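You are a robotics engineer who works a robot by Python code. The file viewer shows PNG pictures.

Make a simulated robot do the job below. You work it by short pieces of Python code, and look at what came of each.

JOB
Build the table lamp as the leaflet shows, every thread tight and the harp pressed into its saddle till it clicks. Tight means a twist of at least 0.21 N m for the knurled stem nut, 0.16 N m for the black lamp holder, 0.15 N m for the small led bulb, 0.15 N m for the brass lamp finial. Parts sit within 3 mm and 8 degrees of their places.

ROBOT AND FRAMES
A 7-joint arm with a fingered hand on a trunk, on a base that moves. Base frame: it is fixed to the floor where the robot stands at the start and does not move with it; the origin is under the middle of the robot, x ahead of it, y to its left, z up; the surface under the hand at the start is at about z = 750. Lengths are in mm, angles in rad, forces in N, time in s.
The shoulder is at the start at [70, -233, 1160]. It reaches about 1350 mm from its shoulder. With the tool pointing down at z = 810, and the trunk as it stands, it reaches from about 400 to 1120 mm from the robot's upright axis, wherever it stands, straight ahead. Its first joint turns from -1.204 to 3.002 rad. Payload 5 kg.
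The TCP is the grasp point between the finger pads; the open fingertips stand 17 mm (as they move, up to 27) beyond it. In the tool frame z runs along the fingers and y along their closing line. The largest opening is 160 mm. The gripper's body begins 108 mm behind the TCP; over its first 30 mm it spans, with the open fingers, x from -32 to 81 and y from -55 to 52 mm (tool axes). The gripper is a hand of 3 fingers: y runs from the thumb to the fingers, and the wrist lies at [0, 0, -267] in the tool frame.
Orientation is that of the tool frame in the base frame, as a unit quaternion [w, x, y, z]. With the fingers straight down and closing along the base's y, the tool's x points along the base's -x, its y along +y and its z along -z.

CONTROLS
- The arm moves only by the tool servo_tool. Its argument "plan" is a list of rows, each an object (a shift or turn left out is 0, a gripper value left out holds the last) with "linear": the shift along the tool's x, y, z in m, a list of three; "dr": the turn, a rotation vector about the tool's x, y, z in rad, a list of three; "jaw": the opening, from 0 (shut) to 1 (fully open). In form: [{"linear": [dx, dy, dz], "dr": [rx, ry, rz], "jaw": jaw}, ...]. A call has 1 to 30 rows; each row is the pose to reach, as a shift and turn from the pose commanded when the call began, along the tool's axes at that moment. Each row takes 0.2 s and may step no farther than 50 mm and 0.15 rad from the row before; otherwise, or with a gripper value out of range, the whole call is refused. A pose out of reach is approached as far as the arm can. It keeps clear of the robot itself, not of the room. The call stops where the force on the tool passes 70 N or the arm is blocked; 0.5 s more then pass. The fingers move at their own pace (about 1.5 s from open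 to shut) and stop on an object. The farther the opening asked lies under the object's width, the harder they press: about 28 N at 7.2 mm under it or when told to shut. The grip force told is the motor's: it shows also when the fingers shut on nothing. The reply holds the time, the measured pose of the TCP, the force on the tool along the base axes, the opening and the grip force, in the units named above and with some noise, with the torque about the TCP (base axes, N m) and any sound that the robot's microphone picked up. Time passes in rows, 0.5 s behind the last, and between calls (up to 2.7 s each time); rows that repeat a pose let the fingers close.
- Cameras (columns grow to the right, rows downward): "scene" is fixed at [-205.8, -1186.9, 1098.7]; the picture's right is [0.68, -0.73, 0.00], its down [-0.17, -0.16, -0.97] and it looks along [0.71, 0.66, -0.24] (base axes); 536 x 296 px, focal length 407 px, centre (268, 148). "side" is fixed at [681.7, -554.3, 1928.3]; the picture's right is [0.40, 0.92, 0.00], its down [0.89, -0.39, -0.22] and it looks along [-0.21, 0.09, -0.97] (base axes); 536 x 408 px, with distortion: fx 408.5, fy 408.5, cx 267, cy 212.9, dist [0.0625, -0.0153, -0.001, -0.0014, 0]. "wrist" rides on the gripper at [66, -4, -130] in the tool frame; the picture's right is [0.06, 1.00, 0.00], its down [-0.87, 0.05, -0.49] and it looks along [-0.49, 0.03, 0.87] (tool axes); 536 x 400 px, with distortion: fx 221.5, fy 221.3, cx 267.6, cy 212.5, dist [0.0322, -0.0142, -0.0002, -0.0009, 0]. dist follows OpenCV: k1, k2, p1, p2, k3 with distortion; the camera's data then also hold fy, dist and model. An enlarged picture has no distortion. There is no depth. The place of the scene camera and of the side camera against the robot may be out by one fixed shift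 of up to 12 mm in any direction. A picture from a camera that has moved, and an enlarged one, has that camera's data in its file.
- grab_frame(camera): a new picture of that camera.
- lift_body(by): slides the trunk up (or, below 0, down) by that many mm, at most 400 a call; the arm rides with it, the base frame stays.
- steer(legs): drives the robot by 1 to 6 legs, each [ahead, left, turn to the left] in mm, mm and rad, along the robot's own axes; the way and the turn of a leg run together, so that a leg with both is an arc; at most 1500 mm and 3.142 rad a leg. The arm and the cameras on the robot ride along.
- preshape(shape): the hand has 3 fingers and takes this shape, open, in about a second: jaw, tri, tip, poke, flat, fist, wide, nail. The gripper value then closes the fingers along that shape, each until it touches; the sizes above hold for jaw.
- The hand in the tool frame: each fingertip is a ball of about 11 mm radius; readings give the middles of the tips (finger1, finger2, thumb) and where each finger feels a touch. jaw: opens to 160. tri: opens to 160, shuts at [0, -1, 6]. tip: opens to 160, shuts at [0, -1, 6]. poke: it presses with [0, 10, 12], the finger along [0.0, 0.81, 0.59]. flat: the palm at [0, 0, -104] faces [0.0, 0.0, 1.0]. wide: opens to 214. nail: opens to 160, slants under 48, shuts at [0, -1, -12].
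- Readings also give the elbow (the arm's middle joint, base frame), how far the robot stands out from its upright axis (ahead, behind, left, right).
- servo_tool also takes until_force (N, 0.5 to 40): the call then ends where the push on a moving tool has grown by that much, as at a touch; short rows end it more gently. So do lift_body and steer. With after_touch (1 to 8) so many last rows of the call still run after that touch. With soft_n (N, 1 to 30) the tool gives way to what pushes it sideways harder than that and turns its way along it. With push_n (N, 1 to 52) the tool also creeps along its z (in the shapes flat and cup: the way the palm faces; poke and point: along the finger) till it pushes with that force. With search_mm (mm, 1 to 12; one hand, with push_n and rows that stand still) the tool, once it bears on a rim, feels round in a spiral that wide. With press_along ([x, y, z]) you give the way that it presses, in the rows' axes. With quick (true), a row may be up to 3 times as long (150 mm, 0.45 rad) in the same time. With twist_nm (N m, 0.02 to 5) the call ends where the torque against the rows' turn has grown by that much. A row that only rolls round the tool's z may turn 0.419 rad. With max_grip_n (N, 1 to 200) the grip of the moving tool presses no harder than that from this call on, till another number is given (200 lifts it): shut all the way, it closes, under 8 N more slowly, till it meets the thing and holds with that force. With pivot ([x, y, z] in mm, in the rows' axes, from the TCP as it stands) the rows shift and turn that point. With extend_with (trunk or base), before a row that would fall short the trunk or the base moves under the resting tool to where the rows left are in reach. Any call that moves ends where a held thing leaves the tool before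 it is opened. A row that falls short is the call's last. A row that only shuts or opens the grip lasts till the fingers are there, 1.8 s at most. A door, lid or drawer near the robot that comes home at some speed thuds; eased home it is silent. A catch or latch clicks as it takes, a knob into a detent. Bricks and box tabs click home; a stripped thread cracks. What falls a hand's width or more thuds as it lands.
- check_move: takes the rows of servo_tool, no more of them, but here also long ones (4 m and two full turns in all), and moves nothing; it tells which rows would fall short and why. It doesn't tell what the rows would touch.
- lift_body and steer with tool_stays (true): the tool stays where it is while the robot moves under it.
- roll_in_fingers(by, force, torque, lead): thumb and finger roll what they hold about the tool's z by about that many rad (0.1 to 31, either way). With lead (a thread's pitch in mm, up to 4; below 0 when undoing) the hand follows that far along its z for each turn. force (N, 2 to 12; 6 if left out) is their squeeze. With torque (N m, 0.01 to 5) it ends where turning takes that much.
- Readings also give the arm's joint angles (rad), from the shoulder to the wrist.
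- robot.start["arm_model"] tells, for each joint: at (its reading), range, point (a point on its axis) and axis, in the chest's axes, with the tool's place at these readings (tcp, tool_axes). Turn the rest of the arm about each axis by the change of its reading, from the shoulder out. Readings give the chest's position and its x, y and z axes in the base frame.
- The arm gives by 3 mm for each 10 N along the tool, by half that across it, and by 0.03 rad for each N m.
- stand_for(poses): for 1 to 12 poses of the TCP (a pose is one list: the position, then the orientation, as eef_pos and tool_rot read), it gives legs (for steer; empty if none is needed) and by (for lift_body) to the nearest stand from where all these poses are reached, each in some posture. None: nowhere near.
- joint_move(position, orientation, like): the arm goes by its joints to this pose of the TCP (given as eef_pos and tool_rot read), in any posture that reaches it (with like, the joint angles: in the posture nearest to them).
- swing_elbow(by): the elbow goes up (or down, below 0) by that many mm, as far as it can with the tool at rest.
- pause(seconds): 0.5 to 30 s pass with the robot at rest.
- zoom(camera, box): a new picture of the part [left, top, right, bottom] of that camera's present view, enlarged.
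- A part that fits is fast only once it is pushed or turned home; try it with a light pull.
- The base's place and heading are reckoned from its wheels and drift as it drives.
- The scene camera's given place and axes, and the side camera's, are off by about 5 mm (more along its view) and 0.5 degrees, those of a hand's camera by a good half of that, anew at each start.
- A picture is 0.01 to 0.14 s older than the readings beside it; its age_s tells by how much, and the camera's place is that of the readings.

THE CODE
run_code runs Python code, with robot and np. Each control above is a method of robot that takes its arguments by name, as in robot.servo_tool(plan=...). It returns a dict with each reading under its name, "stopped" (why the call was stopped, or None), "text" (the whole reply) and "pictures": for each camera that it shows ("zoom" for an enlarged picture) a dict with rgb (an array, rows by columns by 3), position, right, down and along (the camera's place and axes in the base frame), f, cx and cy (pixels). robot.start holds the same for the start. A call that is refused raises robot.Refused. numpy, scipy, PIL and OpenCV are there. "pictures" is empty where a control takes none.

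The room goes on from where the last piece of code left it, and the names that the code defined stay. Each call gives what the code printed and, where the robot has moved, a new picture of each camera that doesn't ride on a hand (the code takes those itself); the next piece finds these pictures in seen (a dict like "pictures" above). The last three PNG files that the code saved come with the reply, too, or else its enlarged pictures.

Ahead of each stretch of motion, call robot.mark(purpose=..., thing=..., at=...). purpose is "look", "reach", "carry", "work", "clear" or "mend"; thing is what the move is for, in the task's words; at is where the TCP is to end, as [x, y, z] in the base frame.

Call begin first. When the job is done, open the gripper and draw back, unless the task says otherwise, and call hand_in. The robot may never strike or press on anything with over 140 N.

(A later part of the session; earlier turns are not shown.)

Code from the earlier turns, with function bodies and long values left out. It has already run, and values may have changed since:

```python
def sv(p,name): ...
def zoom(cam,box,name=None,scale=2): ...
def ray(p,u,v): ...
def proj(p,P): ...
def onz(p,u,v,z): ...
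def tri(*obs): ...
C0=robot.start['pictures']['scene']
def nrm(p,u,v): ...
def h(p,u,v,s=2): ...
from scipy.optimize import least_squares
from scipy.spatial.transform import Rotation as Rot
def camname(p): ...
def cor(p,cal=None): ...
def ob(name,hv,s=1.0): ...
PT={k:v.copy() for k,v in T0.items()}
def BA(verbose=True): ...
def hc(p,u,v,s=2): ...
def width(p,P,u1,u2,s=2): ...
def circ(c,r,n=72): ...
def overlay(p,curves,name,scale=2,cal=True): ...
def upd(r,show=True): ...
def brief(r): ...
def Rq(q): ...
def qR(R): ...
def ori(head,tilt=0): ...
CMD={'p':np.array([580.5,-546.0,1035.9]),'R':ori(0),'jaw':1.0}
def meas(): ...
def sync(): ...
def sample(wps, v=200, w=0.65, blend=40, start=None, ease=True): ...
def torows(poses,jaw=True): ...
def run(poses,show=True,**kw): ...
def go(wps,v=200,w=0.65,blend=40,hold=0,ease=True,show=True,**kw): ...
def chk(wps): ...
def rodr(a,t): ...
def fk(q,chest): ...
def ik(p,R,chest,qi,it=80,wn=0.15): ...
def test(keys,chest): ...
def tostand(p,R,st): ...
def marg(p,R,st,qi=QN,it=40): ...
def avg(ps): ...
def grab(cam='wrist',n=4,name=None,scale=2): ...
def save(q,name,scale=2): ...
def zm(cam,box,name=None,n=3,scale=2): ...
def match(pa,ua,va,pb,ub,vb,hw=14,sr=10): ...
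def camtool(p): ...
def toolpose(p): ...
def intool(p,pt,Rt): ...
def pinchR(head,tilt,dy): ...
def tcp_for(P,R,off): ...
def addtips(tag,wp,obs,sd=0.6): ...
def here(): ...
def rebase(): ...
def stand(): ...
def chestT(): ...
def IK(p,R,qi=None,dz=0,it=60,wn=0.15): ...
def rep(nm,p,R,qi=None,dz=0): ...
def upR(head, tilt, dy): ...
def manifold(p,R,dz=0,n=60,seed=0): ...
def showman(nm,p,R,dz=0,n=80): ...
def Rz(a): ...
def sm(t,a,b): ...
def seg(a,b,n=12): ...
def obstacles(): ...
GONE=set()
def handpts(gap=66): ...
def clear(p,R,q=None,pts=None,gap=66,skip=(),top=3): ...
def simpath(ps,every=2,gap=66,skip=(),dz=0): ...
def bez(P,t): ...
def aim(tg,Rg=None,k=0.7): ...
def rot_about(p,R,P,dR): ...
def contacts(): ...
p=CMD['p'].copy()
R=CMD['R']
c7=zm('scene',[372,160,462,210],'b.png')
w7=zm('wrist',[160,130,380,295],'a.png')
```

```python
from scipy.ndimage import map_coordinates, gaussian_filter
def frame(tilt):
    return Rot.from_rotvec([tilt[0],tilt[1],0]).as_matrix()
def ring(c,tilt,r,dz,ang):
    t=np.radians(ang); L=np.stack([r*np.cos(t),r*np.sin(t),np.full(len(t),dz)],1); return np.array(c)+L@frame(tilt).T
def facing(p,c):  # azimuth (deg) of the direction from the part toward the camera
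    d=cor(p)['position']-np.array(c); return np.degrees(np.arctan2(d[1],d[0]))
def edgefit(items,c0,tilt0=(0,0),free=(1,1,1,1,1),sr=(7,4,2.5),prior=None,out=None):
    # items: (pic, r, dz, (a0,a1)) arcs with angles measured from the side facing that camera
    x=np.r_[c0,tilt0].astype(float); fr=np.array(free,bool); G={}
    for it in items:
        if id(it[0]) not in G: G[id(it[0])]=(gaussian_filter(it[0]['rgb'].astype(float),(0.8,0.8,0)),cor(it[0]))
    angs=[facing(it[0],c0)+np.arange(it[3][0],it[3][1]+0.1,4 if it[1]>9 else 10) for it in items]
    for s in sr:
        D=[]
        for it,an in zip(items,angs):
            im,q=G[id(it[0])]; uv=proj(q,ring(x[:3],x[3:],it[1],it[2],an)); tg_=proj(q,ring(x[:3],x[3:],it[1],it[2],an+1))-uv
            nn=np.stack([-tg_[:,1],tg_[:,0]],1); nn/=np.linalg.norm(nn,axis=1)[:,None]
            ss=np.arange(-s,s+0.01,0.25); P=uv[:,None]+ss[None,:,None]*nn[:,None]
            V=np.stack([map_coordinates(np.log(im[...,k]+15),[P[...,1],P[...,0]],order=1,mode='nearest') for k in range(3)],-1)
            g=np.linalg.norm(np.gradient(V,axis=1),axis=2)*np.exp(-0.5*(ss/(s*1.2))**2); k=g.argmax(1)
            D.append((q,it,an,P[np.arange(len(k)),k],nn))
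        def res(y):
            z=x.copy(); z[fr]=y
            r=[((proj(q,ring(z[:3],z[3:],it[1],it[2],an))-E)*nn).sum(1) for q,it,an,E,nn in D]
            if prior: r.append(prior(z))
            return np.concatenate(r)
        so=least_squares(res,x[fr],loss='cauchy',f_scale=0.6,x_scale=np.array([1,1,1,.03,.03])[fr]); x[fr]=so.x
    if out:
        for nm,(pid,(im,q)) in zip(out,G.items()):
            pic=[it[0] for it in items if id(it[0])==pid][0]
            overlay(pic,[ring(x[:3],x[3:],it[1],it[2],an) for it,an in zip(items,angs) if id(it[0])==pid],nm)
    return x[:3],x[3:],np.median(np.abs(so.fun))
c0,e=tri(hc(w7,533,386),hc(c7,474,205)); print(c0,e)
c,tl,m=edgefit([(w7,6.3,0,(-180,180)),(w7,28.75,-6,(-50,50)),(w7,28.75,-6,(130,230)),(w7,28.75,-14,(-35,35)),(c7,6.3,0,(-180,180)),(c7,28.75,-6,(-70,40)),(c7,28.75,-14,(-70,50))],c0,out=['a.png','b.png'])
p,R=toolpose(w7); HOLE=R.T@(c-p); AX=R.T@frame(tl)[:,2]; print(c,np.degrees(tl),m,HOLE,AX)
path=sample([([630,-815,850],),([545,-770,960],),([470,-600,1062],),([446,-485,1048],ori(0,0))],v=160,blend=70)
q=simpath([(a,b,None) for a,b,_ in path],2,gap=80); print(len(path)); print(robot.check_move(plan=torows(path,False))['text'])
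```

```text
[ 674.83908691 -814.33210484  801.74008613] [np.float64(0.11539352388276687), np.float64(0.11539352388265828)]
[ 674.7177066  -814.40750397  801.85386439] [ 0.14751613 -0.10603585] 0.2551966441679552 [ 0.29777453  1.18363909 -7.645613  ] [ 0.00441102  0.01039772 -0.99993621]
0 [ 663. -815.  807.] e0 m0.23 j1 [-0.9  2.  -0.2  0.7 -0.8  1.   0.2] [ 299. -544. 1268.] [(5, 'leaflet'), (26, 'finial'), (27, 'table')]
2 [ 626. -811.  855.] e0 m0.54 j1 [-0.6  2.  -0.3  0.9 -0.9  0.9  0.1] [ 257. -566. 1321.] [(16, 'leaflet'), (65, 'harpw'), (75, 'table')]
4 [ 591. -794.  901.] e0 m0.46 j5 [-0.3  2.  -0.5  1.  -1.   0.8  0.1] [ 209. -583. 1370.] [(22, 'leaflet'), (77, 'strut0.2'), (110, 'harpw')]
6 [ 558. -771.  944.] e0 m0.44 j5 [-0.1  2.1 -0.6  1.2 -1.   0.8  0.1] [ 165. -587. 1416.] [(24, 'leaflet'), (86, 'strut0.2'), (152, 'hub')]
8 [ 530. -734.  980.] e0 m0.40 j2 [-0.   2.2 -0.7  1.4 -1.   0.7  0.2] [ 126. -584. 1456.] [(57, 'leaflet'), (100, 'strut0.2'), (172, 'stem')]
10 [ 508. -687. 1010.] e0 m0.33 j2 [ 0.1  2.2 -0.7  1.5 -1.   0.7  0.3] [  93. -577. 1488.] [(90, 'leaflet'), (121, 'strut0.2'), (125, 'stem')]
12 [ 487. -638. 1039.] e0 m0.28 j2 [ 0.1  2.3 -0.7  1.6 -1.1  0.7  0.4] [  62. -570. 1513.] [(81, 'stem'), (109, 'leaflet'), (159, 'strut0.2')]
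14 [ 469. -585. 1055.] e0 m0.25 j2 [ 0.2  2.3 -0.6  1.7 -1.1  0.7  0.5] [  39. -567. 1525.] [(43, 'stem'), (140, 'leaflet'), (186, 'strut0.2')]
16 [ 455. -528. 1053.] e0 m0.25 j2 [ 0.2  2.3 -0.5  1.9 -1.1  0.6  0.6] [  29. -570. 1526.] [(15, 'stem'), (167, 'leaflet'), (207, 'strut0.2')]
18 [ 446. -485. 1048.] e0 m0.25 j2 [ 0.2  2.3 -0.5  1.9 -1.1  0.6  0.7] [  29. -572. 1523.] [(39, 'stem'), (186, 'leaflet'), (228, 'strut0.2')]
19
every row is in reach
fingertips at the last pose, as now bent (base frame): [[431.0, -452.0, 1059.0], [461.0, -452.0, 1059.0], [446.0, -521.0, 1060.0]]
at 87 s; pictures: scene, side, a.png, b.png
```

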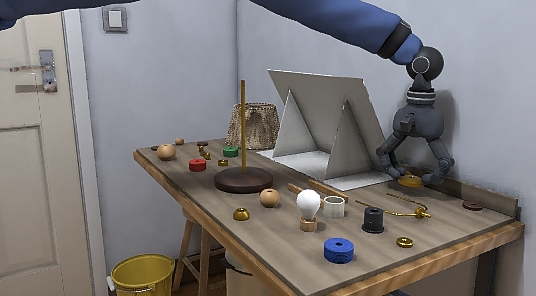

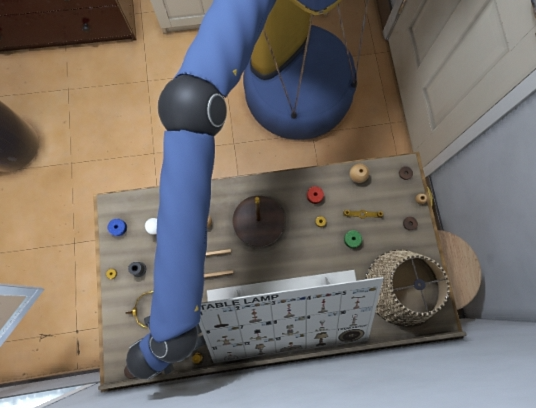

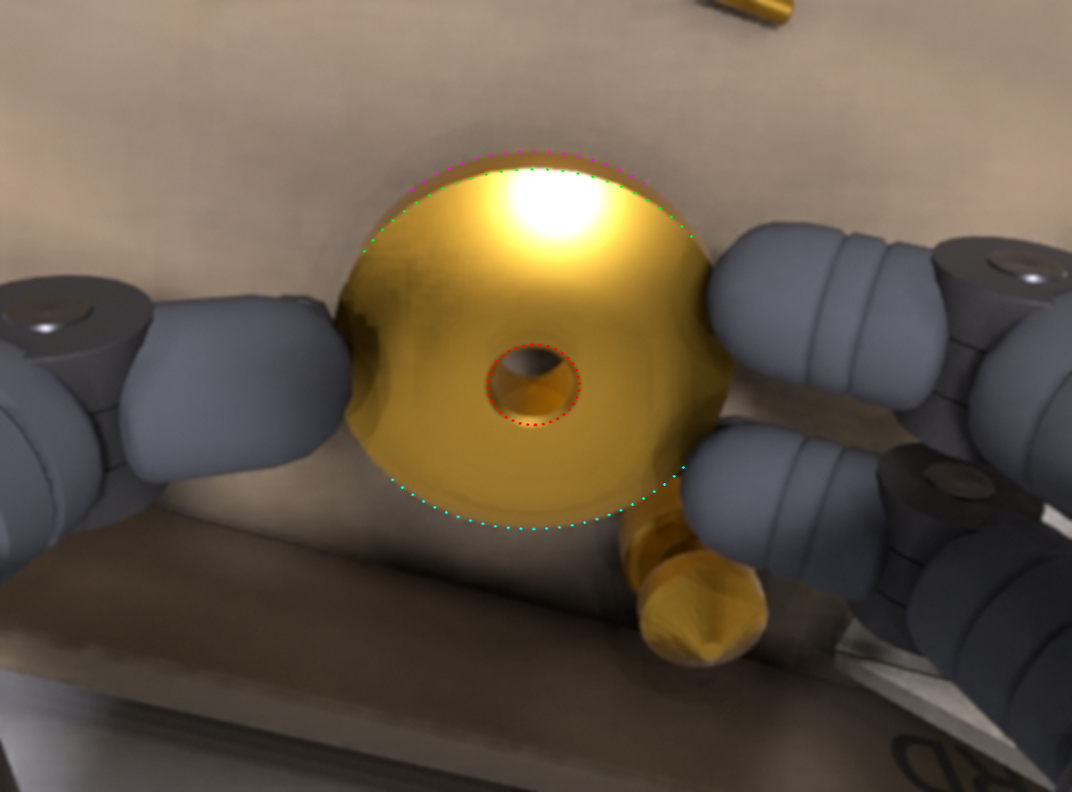

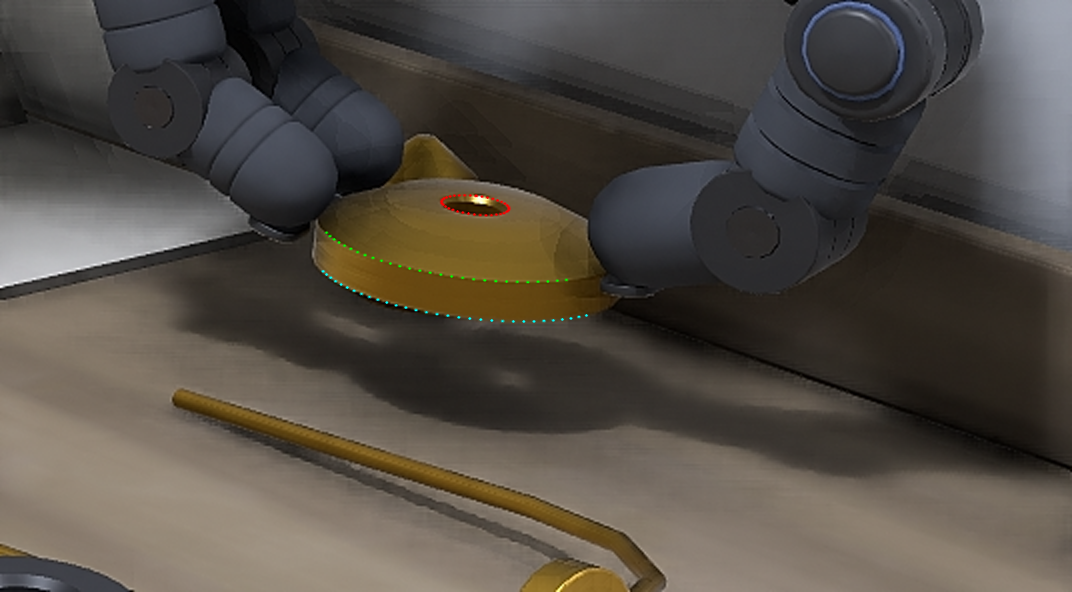

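```python
S1=PT['stem1'].copy(); Rs=Rot.from_euler('x',0.5,degrees=True).as_matrix()@ori(0,0)
tg=S1+[0,0,14+11]-Rs@HOLE
pc,Rc=aim(tg,Rs,0.5)
robot.mark(purpose='carry',thing='brass foot plate',at=[float(a) for a in tg])
r=go([([625,-830,845],),([535,-785,960],),([468,-600,1062],),(pc+[2,-15,14],Rc),(pc,Rc)],v=160,blend=70,hold=2)
def stemview(names=('a.png','b.png'),z=None):
    q=cor(C0); uv=proj(q,[S1[0],S1[1],S1[2]+10 if z is None else z])[0]
    return zm('wrist',[190,160,350,280],names[0]), zm('scene',[uv[0]-45,uv[1]-25,uv[0]+45,uv[1]+25],names[1])
w8,c8=stemview(); p,R=toolpose(w8); print(p+R@HOLE-S1, meas()[0]+R@HOLE-S1)
```

```text
clock: 91.8 | eef_pos: [444.4, -486.0, 1037.1] | tool_rot: [0.002, 0.001, 1.0, 0.005] | force: [0.0, 0.5, -1.5] | mean force: [-0.19, 0.34, -1.06] | wrist_torque: [0.02, 0.0, 0.0] | finger_gap: 50.2 | gripper_force: 14.1 | fingertips: [[14.5, 34.2, -8.8], [-14.6, 35.2, -8.8], [0.9, -34.4, -12.5]] | touch: [[9.2, 28.8, 2.5], [-8.8, 29.3, 0.6], [-3.7, -26.3, -1.3]] | elbow: [23.2, -591.5, 1498.2] | joints allow a turn about the tool's z of: [2.269, -3.665]
  err [-1.5 -0.3  0.7] [ 0.24 -0.2  -0.23]
[-0.56466938 -0.24443525 25.6049408 ] [-2.22102673 -0.11473014 25.72291954]
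at 92 s; pictures: scene, side, a.png, b.png
```

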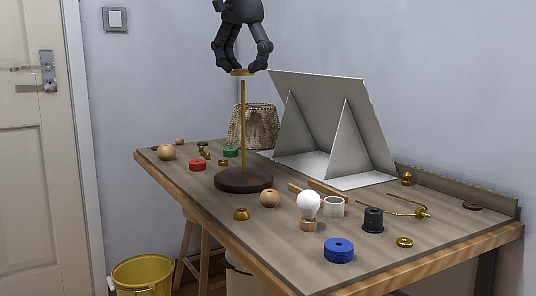

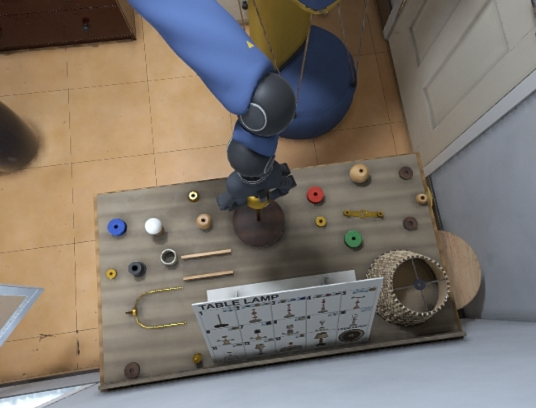

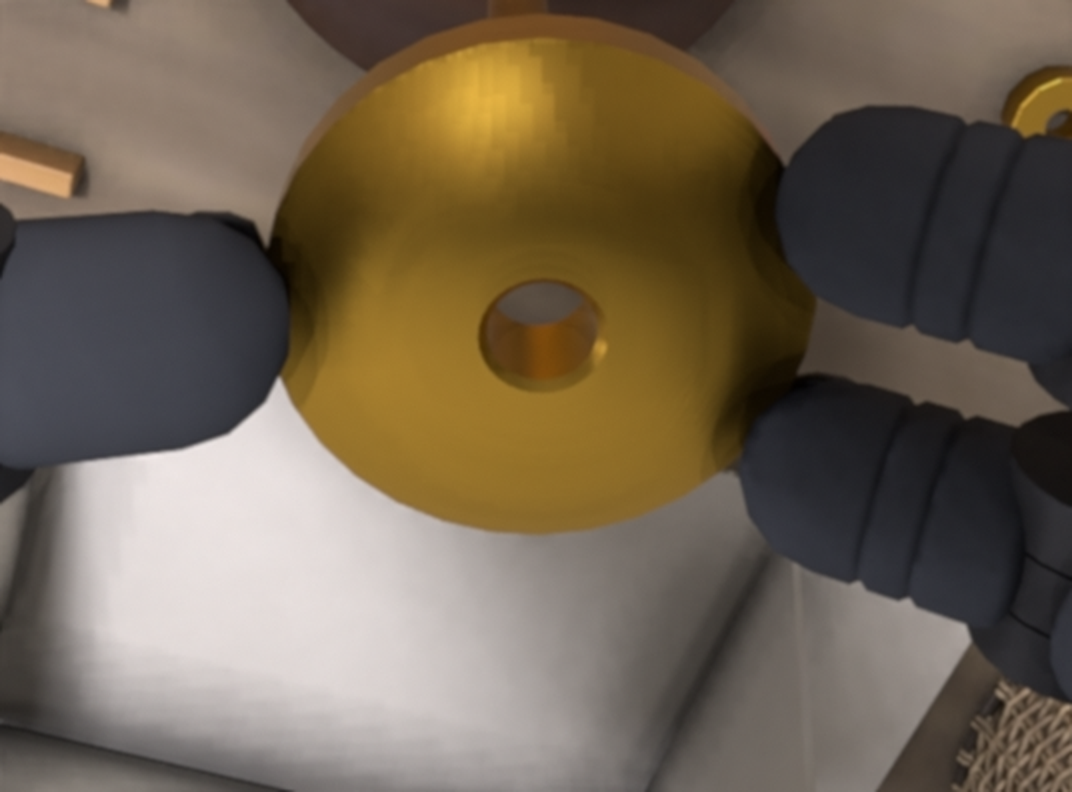

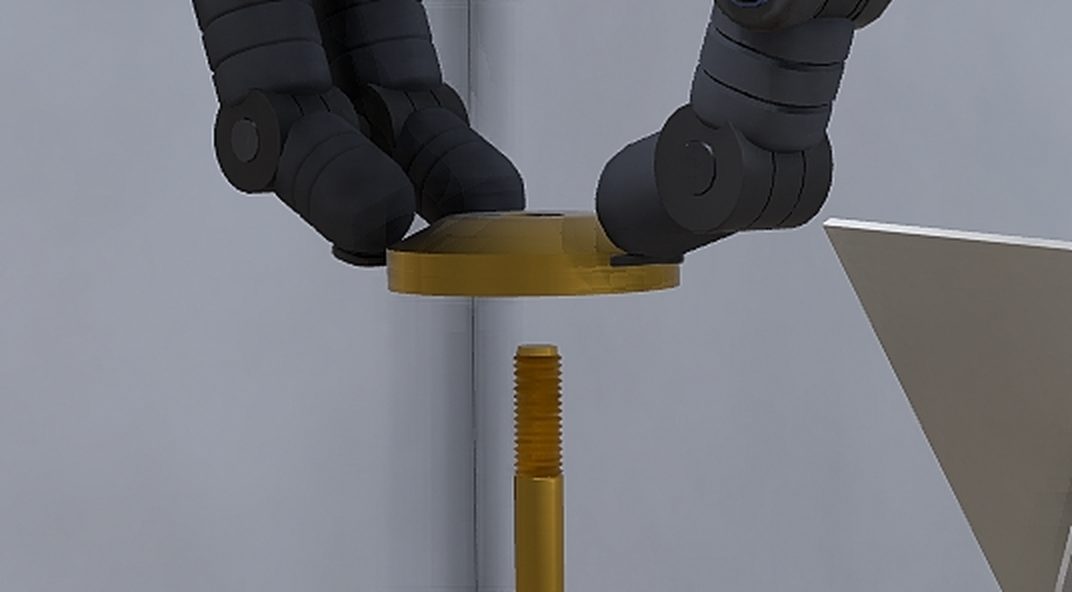

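```python
def rayoff(o,S):
    # sideways offset (vector) from the upright axis through S to the ray
    P,d=ray(*o); n=np.cross(d,[0,0,1.]); n/=np.linalg.norm(n); return n*((P-np.array(S))@n)
p,R=toolpose(w8)
c,tl,m=edgefit([(w8,6.3,0,(-180,180)),(w8,28.75,-6,(-50,50)),(w8,28.75,-6,(130,230)),(w8,28.75,-14,(-35,35)),(c8,28.75,-6,(-70,10)),(c8,28.75,-14,(-80,80))],p+R@HOLE,out=['a.png','b.png'])
print(c-S1,np.degrees(tl),m,R.T@(c-p)); print(rayoff(hc(w8,518,8),S1),rayoff(hc(c8,538,349),S1),rayoff(hc(c8,534,275),S1))
```

```text
[-0.30224101  0.69922637 25.87444116] [-0.83495566 -0.5592728 ] 0.22384663260752272 [ 0.036778    2.13072691 -7.90426684]
[ 0.05522569 -0.57621147  0.        ] [ 0.09516963 -0.08852849  0.        ] [-0.39188325  0.3640354  -0.        ]
at 92 s; pictures: a.png, b.png
```

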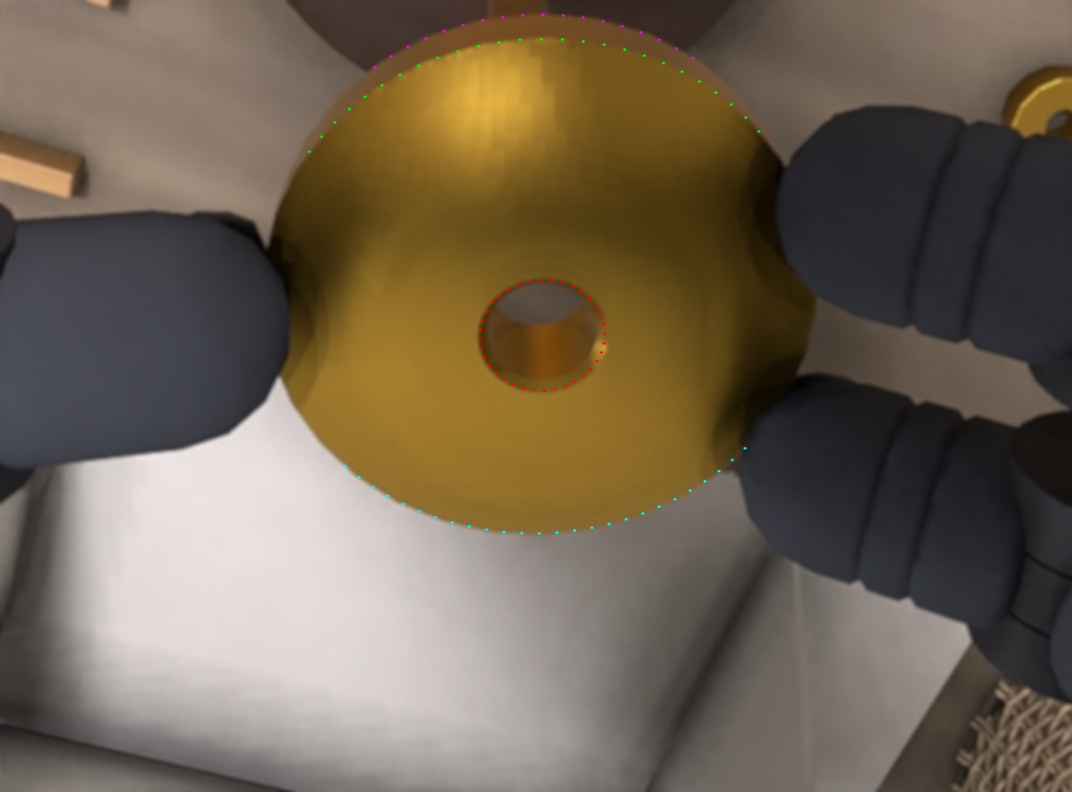

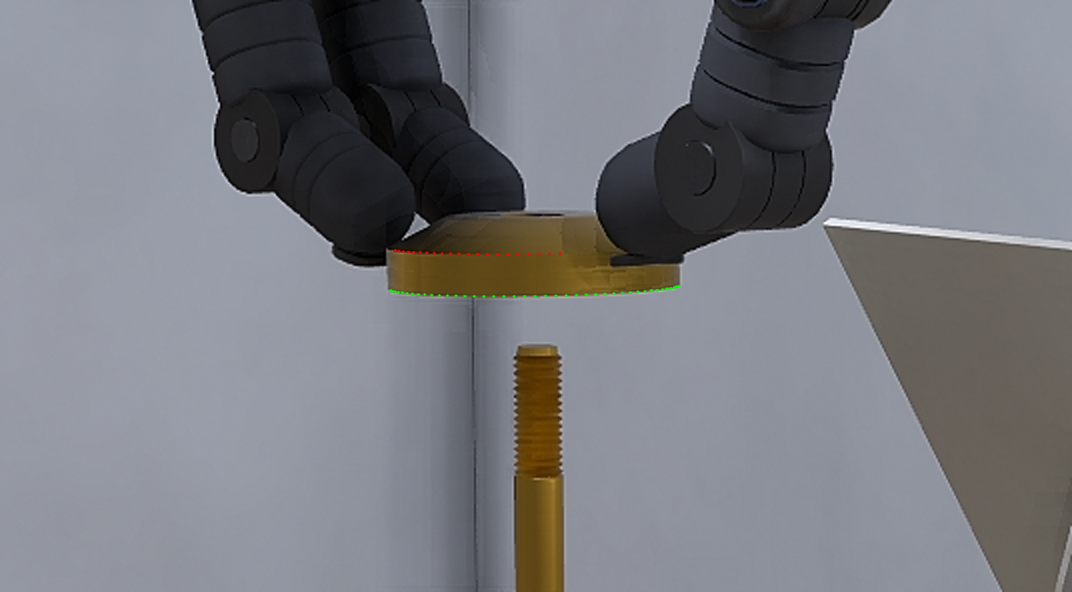

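```python
p=CMD['p']+[0.1,-0.9,0]
robot.mark(purpose='carry',thing='brass foot plate',at=[float(p[0]),float(p[1]),921])
r=go([(p+[0,0,-5],),(p+[0,0,-34],)],v=20,blend=2,ease=False,until_force=3)
w8,c8=stemview(z=1010); p,R=toolpose(w8); print(p+R@HOLE-S1)
```

```text
clock: 93.4 | eef_pos: [446.2, -487.8, 1024.8] | tool_rot: [0.002, 0.001, 1.0, 0.005] | force: [-0.5, 0.3, -0.7] | wrist_torque: [-0.04, -0.01, 0.01] | finger_gap: 45.5 | gripper_force: 13.9 | fingertips: [[15.4, 35.5, -9.6], [-14.6, 35.2, -8.8], [0.9, -34.4, -12.5]] | touch: [[9.6, 30.0, 1.7], [-8.3, 31.5, 2.4], [-3.4, -26.3, -1.9]] | elbow: [30.2, -594.8, 1492.7] | joints allow a turn about the tool's z of: [2.269, -3.84] | stopped in row 5: the force on the tool changed by as much as was asked; the commanded pose now lies on the row's line, as far along as the tool got
  err [ 0.2 -1.2 22.4] [ 0.24 -0.2  -0.23]
[ 0.99132269 -1.05445124 13.42445043]
at 93 s; pictures: scene, side, a.png, b.png
```

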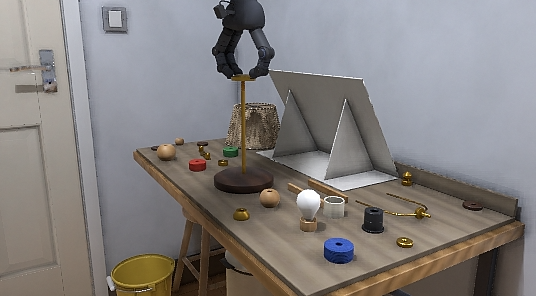

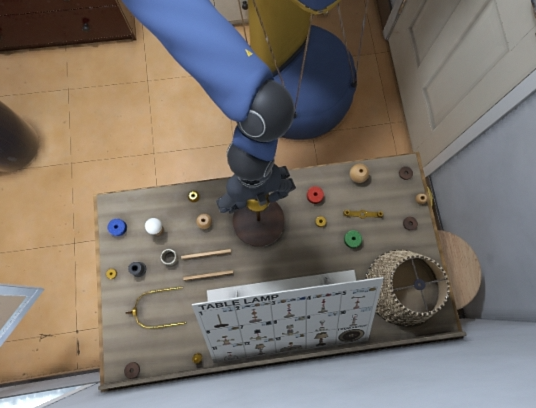

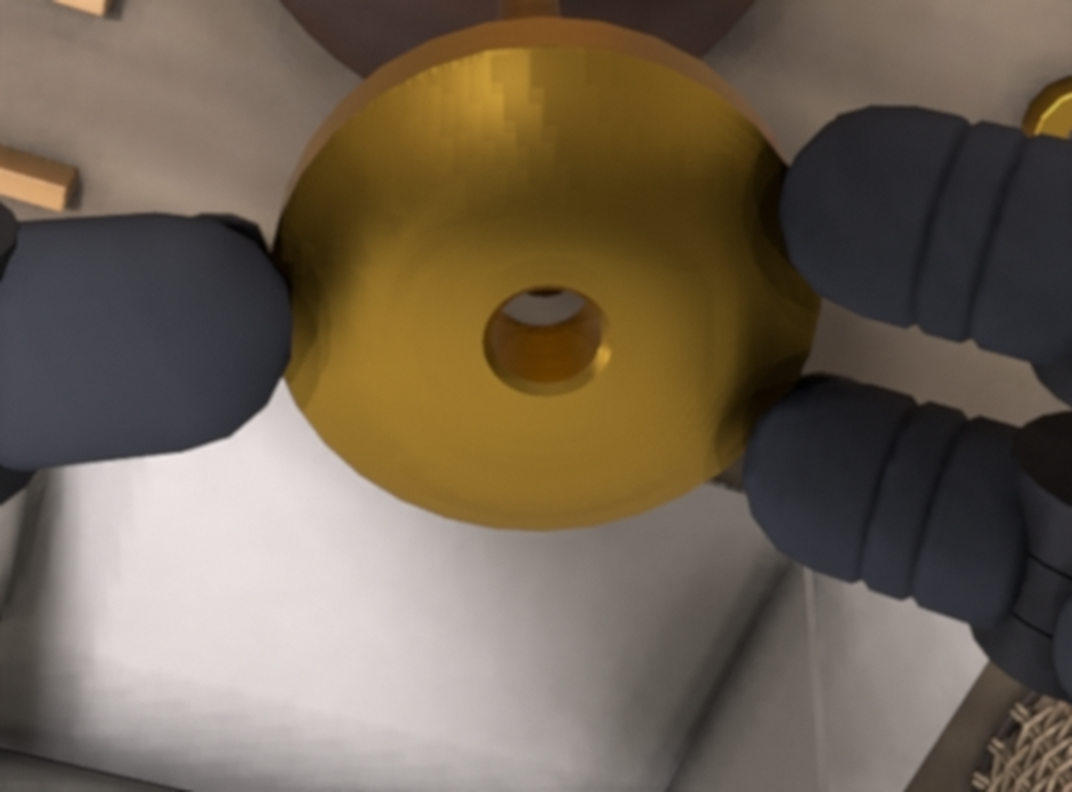

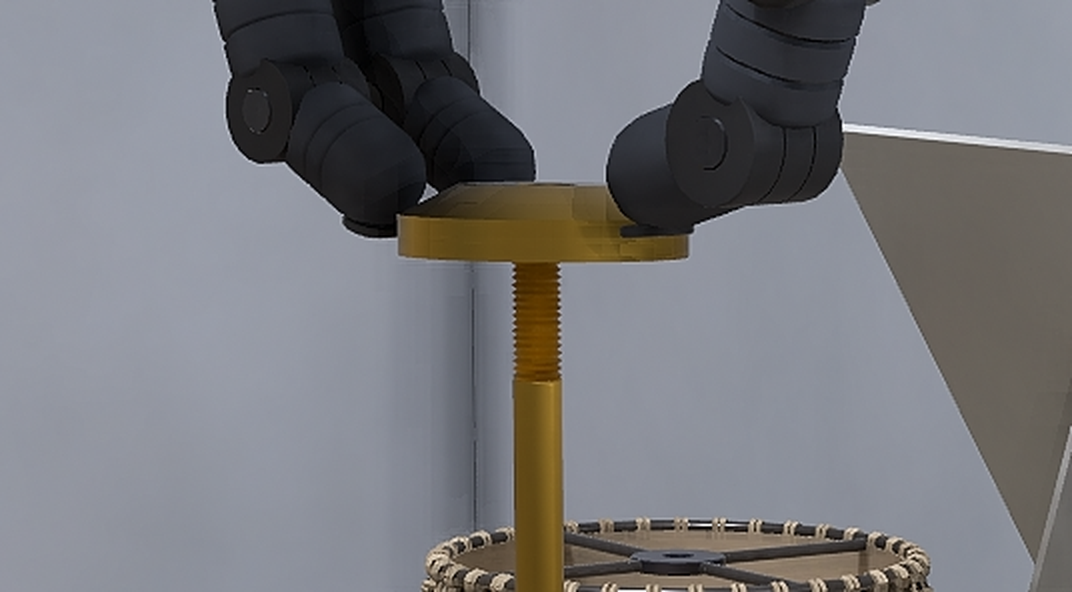

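```python
c,tl,m=edgefit([(w8,6.3,0,(-180,180)),(w8,28.75,-6,(-50,50)),(w8,28.75,-6,(130,230)),(w8,28.75,-14,(-35,35)),(c8,28.75,-6,(-70,10)),(c8,28.75,-14,(-80,80))],p+R@HOLE+[0,0,1],out=['a.png','b.png'])
cb_=c-14*frame(tl)[:,2]
print(cb_-S1,np.degrees(tl),m,R.T@(c-p)); print(rayoff(hc(w8,530,8),S1),rayoff(hc(c8,537.5,300),S1),rayoff(hc(c8,543.5,245),S1))
```

```text
[ 1.53989384  0.16401454 -0.61543664] [-0.82802575  1.22215071] 0.24868606971160784 [-0.54553761  2.60608519 -7.58456019]
[-0.06016867  0.48144535 -0.        ] [ 0.13853568 -0.12888415  0.        ] [ 1.07675598 -1.00440465  0.        ]
at 93 s; pictures: a.png, b.png
```

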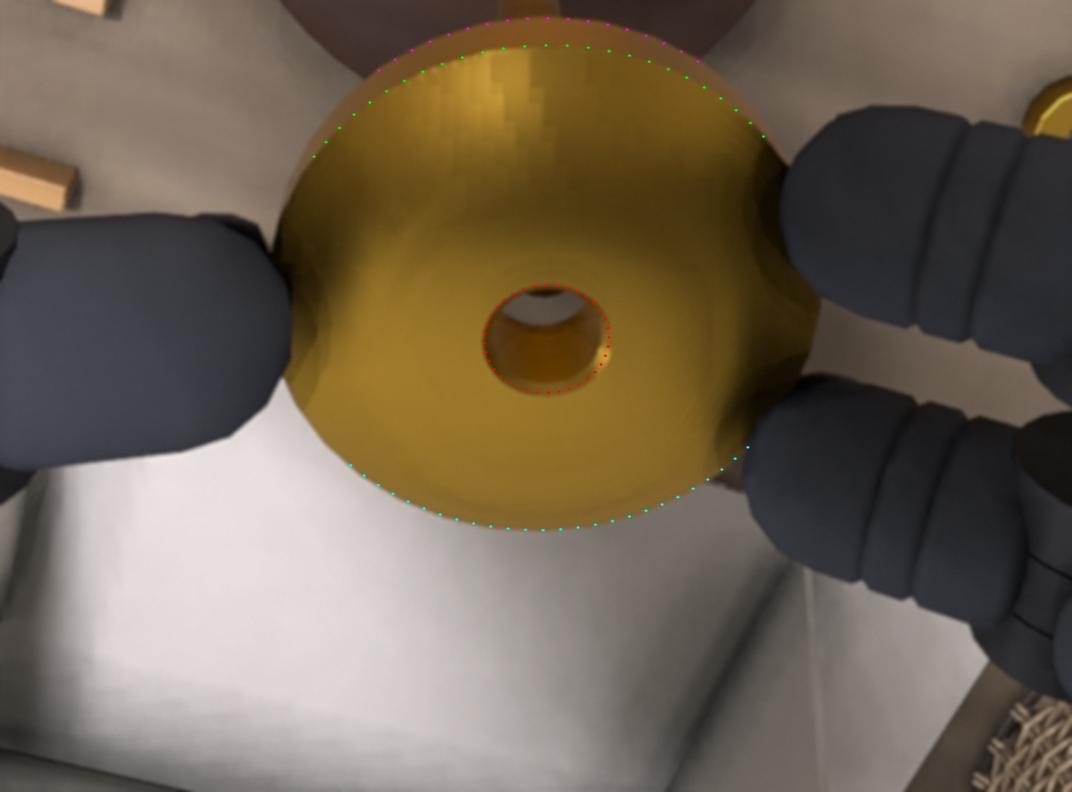

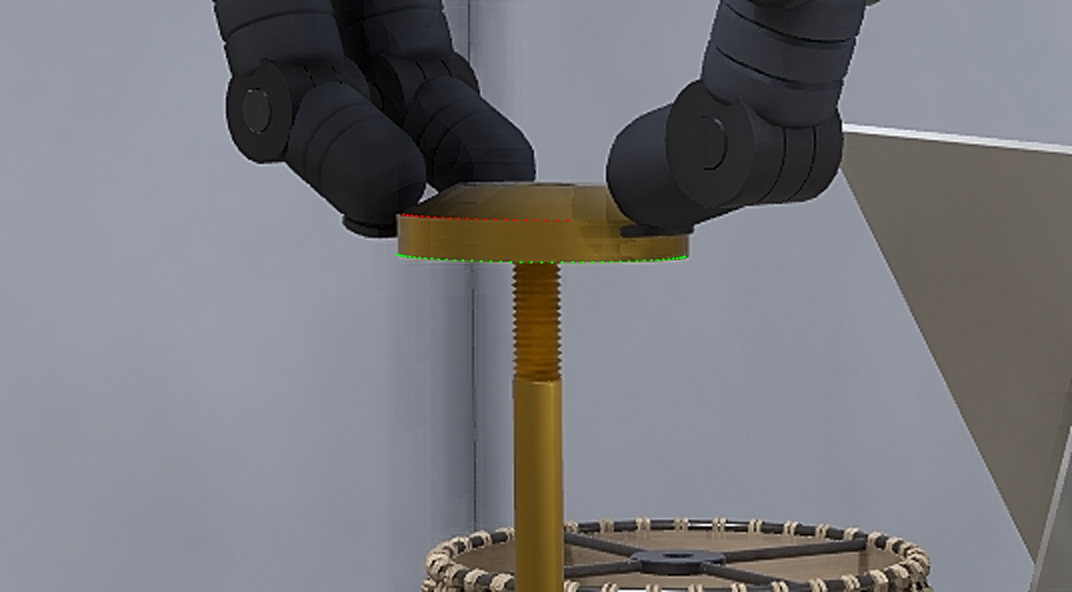

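```python
p=CMD['p']+[-1.7,0,0]
r=go([(p+[0,0,0.3],),(p+[0,0,-20],)],v=12,blend=0.5,ease=False,until_force=4)
w8,c8=stemview(z=1005); p,R=toolpose(w8); print(p+R@HOLE-S1)
```

```text
clock: 95.8 | eef_pos: [444.8, -486.3, 1003.7] | tool_rot: [0.002, 0.001, 1.0, 0.005] | force: [0.4, -0.2, -0.7] | wrist_torque: [0.0, 0.04, -0.02] | finger_gap: 45.5 | gripper_force: 14.5 | fingertips: [[15.4, 35.5, -9.6], [-14.6, 35.2, -8.8], [0.9, -34.4, -12.5]] | touch: [[7.8, 30.1, 2.7], [-9.2, 30.2, 2.1], [-3.6, -26.1, -2.2]] | elbow: [33.4, -603.7, 1479.3] | joints allow a turn about the tool's z of: [2.269, -3.84]
  err [ 0.3  1.5 -1.1] [-0.  0.  0.]
[-0.78982073 -0.33850524 -7.76422855]
at 96 s; pictures: scene, side, a.png, b.png
```

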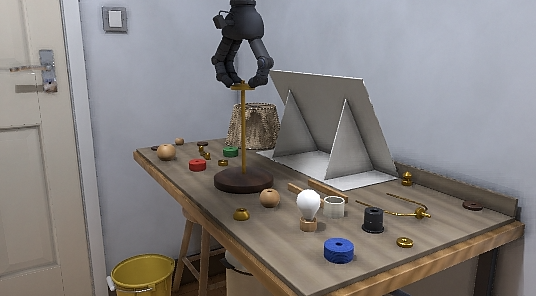

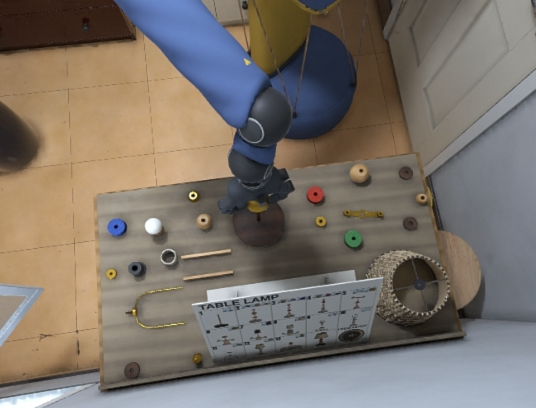

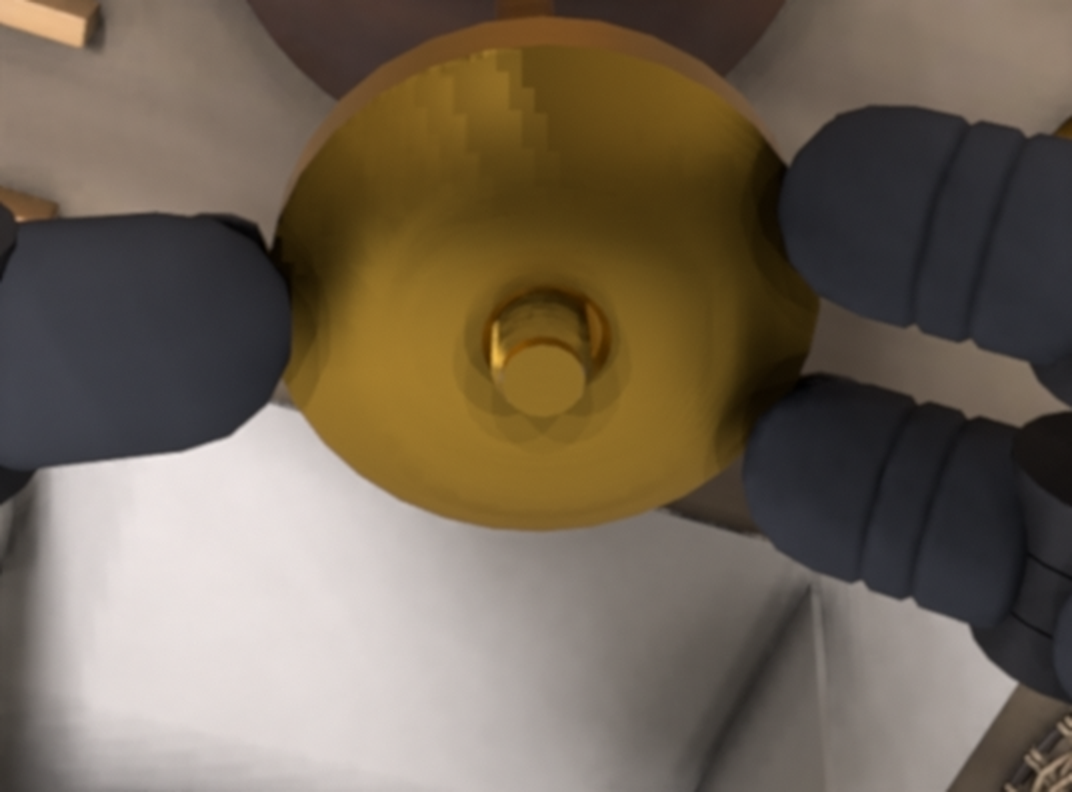

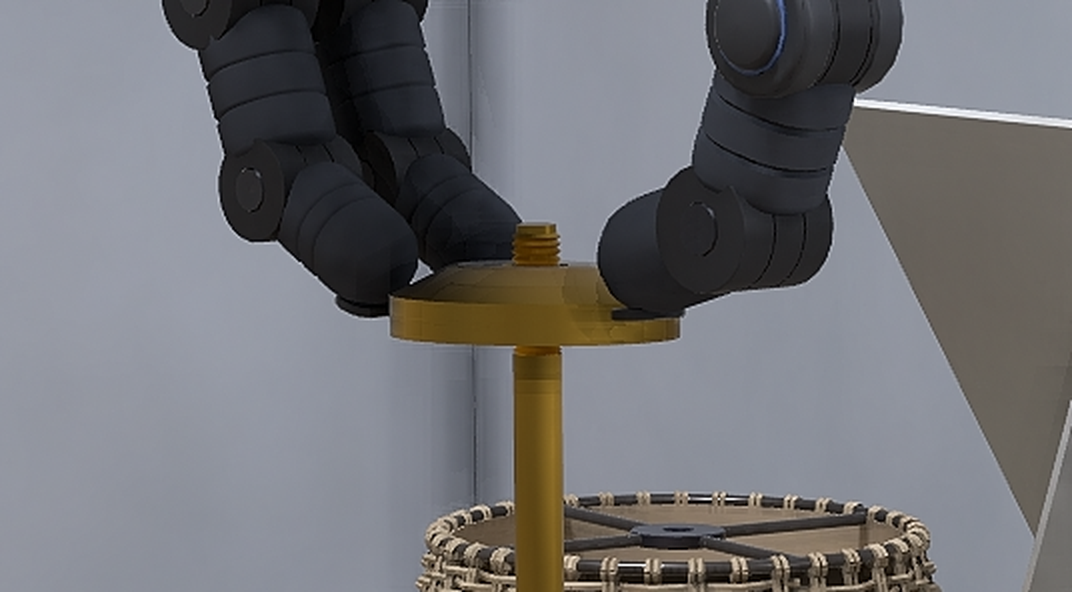

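```python
ob('stem1',h(w8,542,380),1.5); ob('stem1',h(c8,537,225),1.0); BA(['stem1','stem0']); S1=PT['stem1'].copy()
p=CMD['p'].copy()
r=go([(p+[0.4,-0.3,-(1003.7-920.5)],)],v=25,ease=False,until_force=3.5)
c8=zm('scene',[195,70,295,170],'b.png')
```

```text
side [-8.12  2.41 -2.73] [ 0.15  0.14 -0.08] sd [2.2 2.3 1.3] [0.12 0.12 0.06]
scene [-0.56  6.51 -9.61] [-0.22 -0.45 -0.49] sd [1.5 2.4 1. ] [0.13 0.09 0.07]
wrist [-0.36  0.41 -8.62] [-0.    0.06 -0.09] sd [0.3 0.4 0.5] [0.09 0.06 0.07]
stem0 [ 446.5 -484.5  790.1] [0.4 0.3 0.6]
stem1 [ 446.4 -484.4 1019. ] [0.4 0.3 0.6]
rms 0.49 [('finial', 'wrist', array([ 0.6, -2.3]))]
clock: 97.9 | eef_pos: [446.7, -485.9, 971.9] | tool_rot: [0.002, 0.001, 1.0, 0.005] | force: [-2.0, 1.3, -2.2] | wrist_torque: [-0.02, -0.01, -0.01] | finger_gap: 50.4 | gripper_force: 14.0 | fingertips: [[15.4, 34.3, -10.5], [-14.8, 35.1, -9.8], [-0.1, -34.2, -12.1]] | touch: [[8.6, 29.1, 1.7], [-9.2, 30.2, 0.9], [-2.8, -27.3, -1.5]] | elbow: [40.1, -611.2, 1465.0] | joints allow a turn about the tool's z of: [2.269, -3.84] | stopped in row 8: the force on the tool changed by as much as was asked; the commanded pose now lies on the row's line, as far along as the tool got
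  err [ 1.8  2.2 50.3] [-0.  0.  0.]
at 98 s; pictures: scene, side, b.png
```

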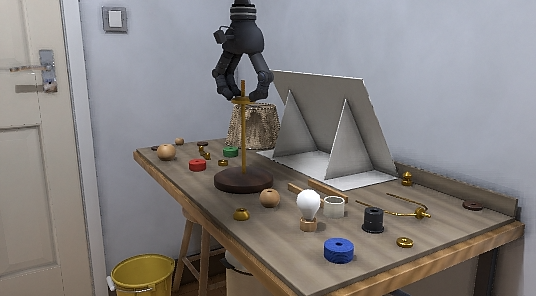

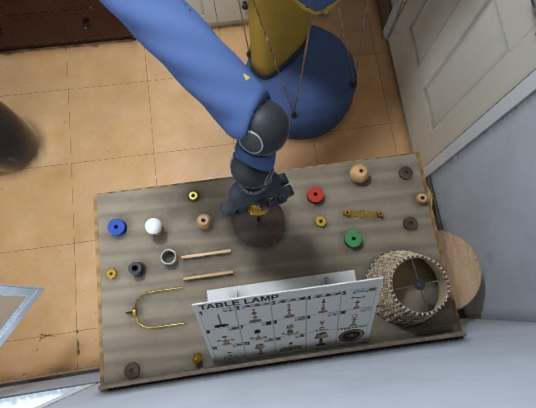

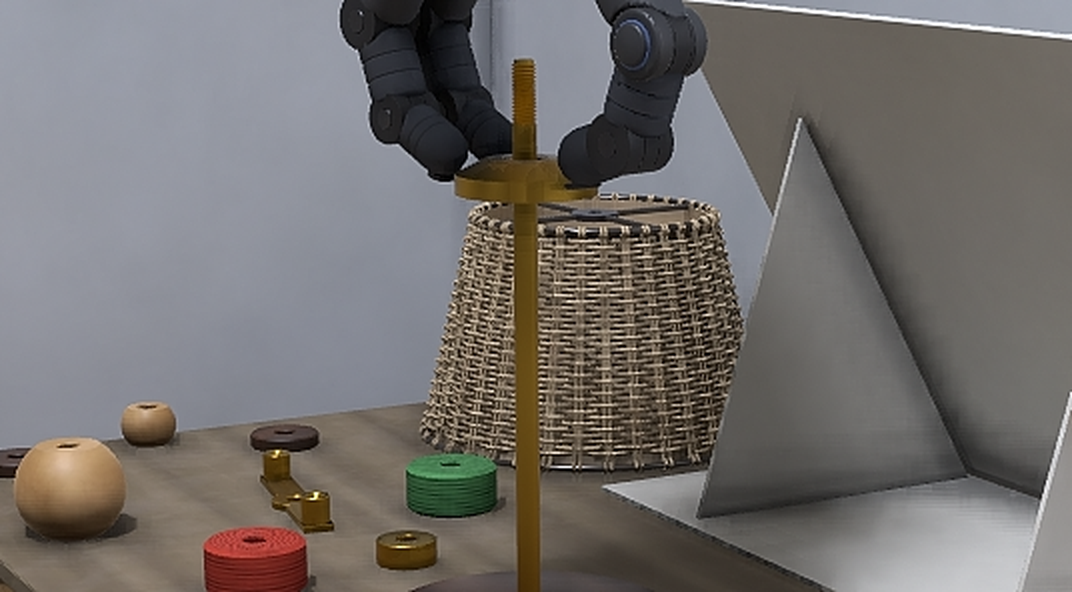

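```python
p=CMD['p']+[-1.6,0.6,0]
r=go([(p+[0,0,-5],),(np.r_[p[:2]+[-0.5,0],920.5],)],v=25,blend=3,ease=False,until_force=4.5)
c8=zm('scene',[195,70,295,170],'b.png'); print(here()[0])
```

```text
clock: 100.5 | eef_pos: [443.2, -486.3, 921.8] | tool_rot: [0.002, 0.001, 1.0, 0.006] | force: [3.1, -0.4, 0.0] | wrist_torque: [-0.02, -0.01, -0.04] | finger_gap: 50.0 | gripper_force: 13.8 | fingertips: [[15.4, 34.3, -10.5], [-14.9, 33.1, -10.4], [-0.2, -35.2, -12.2]] | touch: [[9.3, 29.8, 0.9], [-9.5, 29.0, 0.4], [-3.3, -27.3, -1.3]] | elbow: [55.3, -624.6, 1434.1] | joints allow a turn about the tool's z of: [2.269, -3.84]
  err [-1.4 -1.   1.3] [ 0.11 -0.    0.  ]
[ 444.45247519 -486.00815542  921.70538987]
at 101 s; pictures: scene, side, b.png
```

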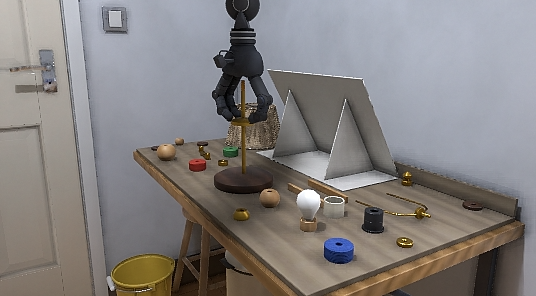

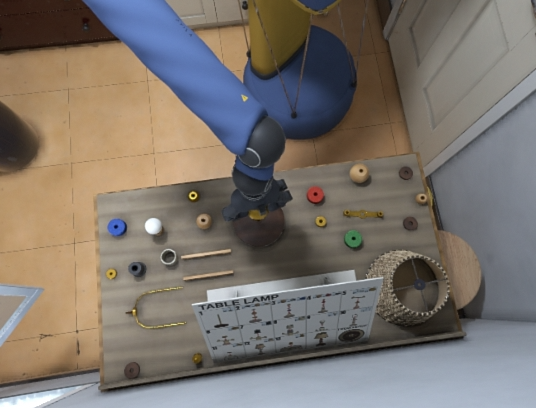

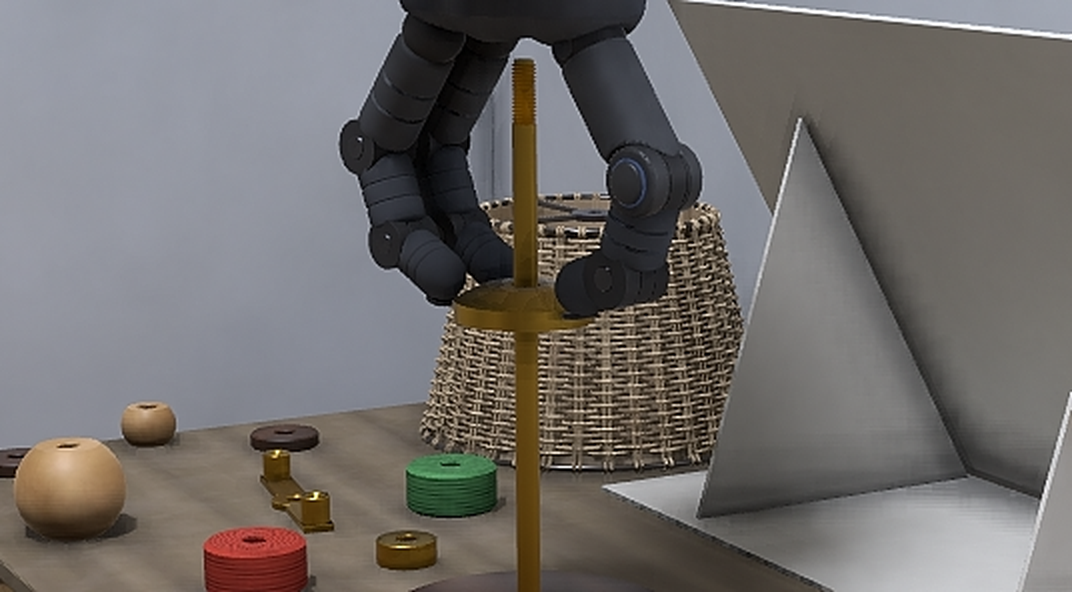

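```python
p=CMD['p']+[1.0,0,-4];R=CMD['R']
robot.mark(purpose='clear',thing='brass foot plate',at=[446,-485,1050])
CMD['jaw']=0.0
ps=[(p,R,0.0),(p,R,60/160),(p,R,60/160)]
ps+=sample([([446,-485,1048],None,160)],v=170,start=ps[-1])
r=run(ps,show='full')
GONE.add('foot')
c8=zm('scene',[200,150,290,200],'b.png')
```

```text
clock: 103.5
eef_pos: [442.3, -485.6, 1047.8]
tool_rot: [0.002, 0.001, 1.0, 0.006]
force: [-0.7, 1.0, -0.5]
wrist_torque: [-0.01, -0.01, 0.0]
finger_gap: 158.0
gripper_force: 0.0
shape: nail
fingertips: [[15.0, 86.8, 7.5], [-15.2, 86.5, 6.9], [-0.3, -90.1, 4.5]]
joint angles: [0.298, 2.26, -0.461, 1.946, -1.216, 0.574, 0.648]
elbow: [20.9, -591.8, 1497.5]
joints allow a turn about the tool's z of: [2.269, -3.665]
trunk travel left (down, up): [-550.0, 390.0]
robot x, y, heading: [-260.5, 23.1, 0.428]
stands out: [495.0, 280.0, 280.0, 856.0]
chest position: [-257.3, 18.1, 1160.5]
chest axes: [[0.91, 0.4147, -0.0014], [-0.4147, 0.9099, 0.0062], [0.0039, -0.0051, 1.0]]
at 104 s; pictures: scene, side, b.png
```

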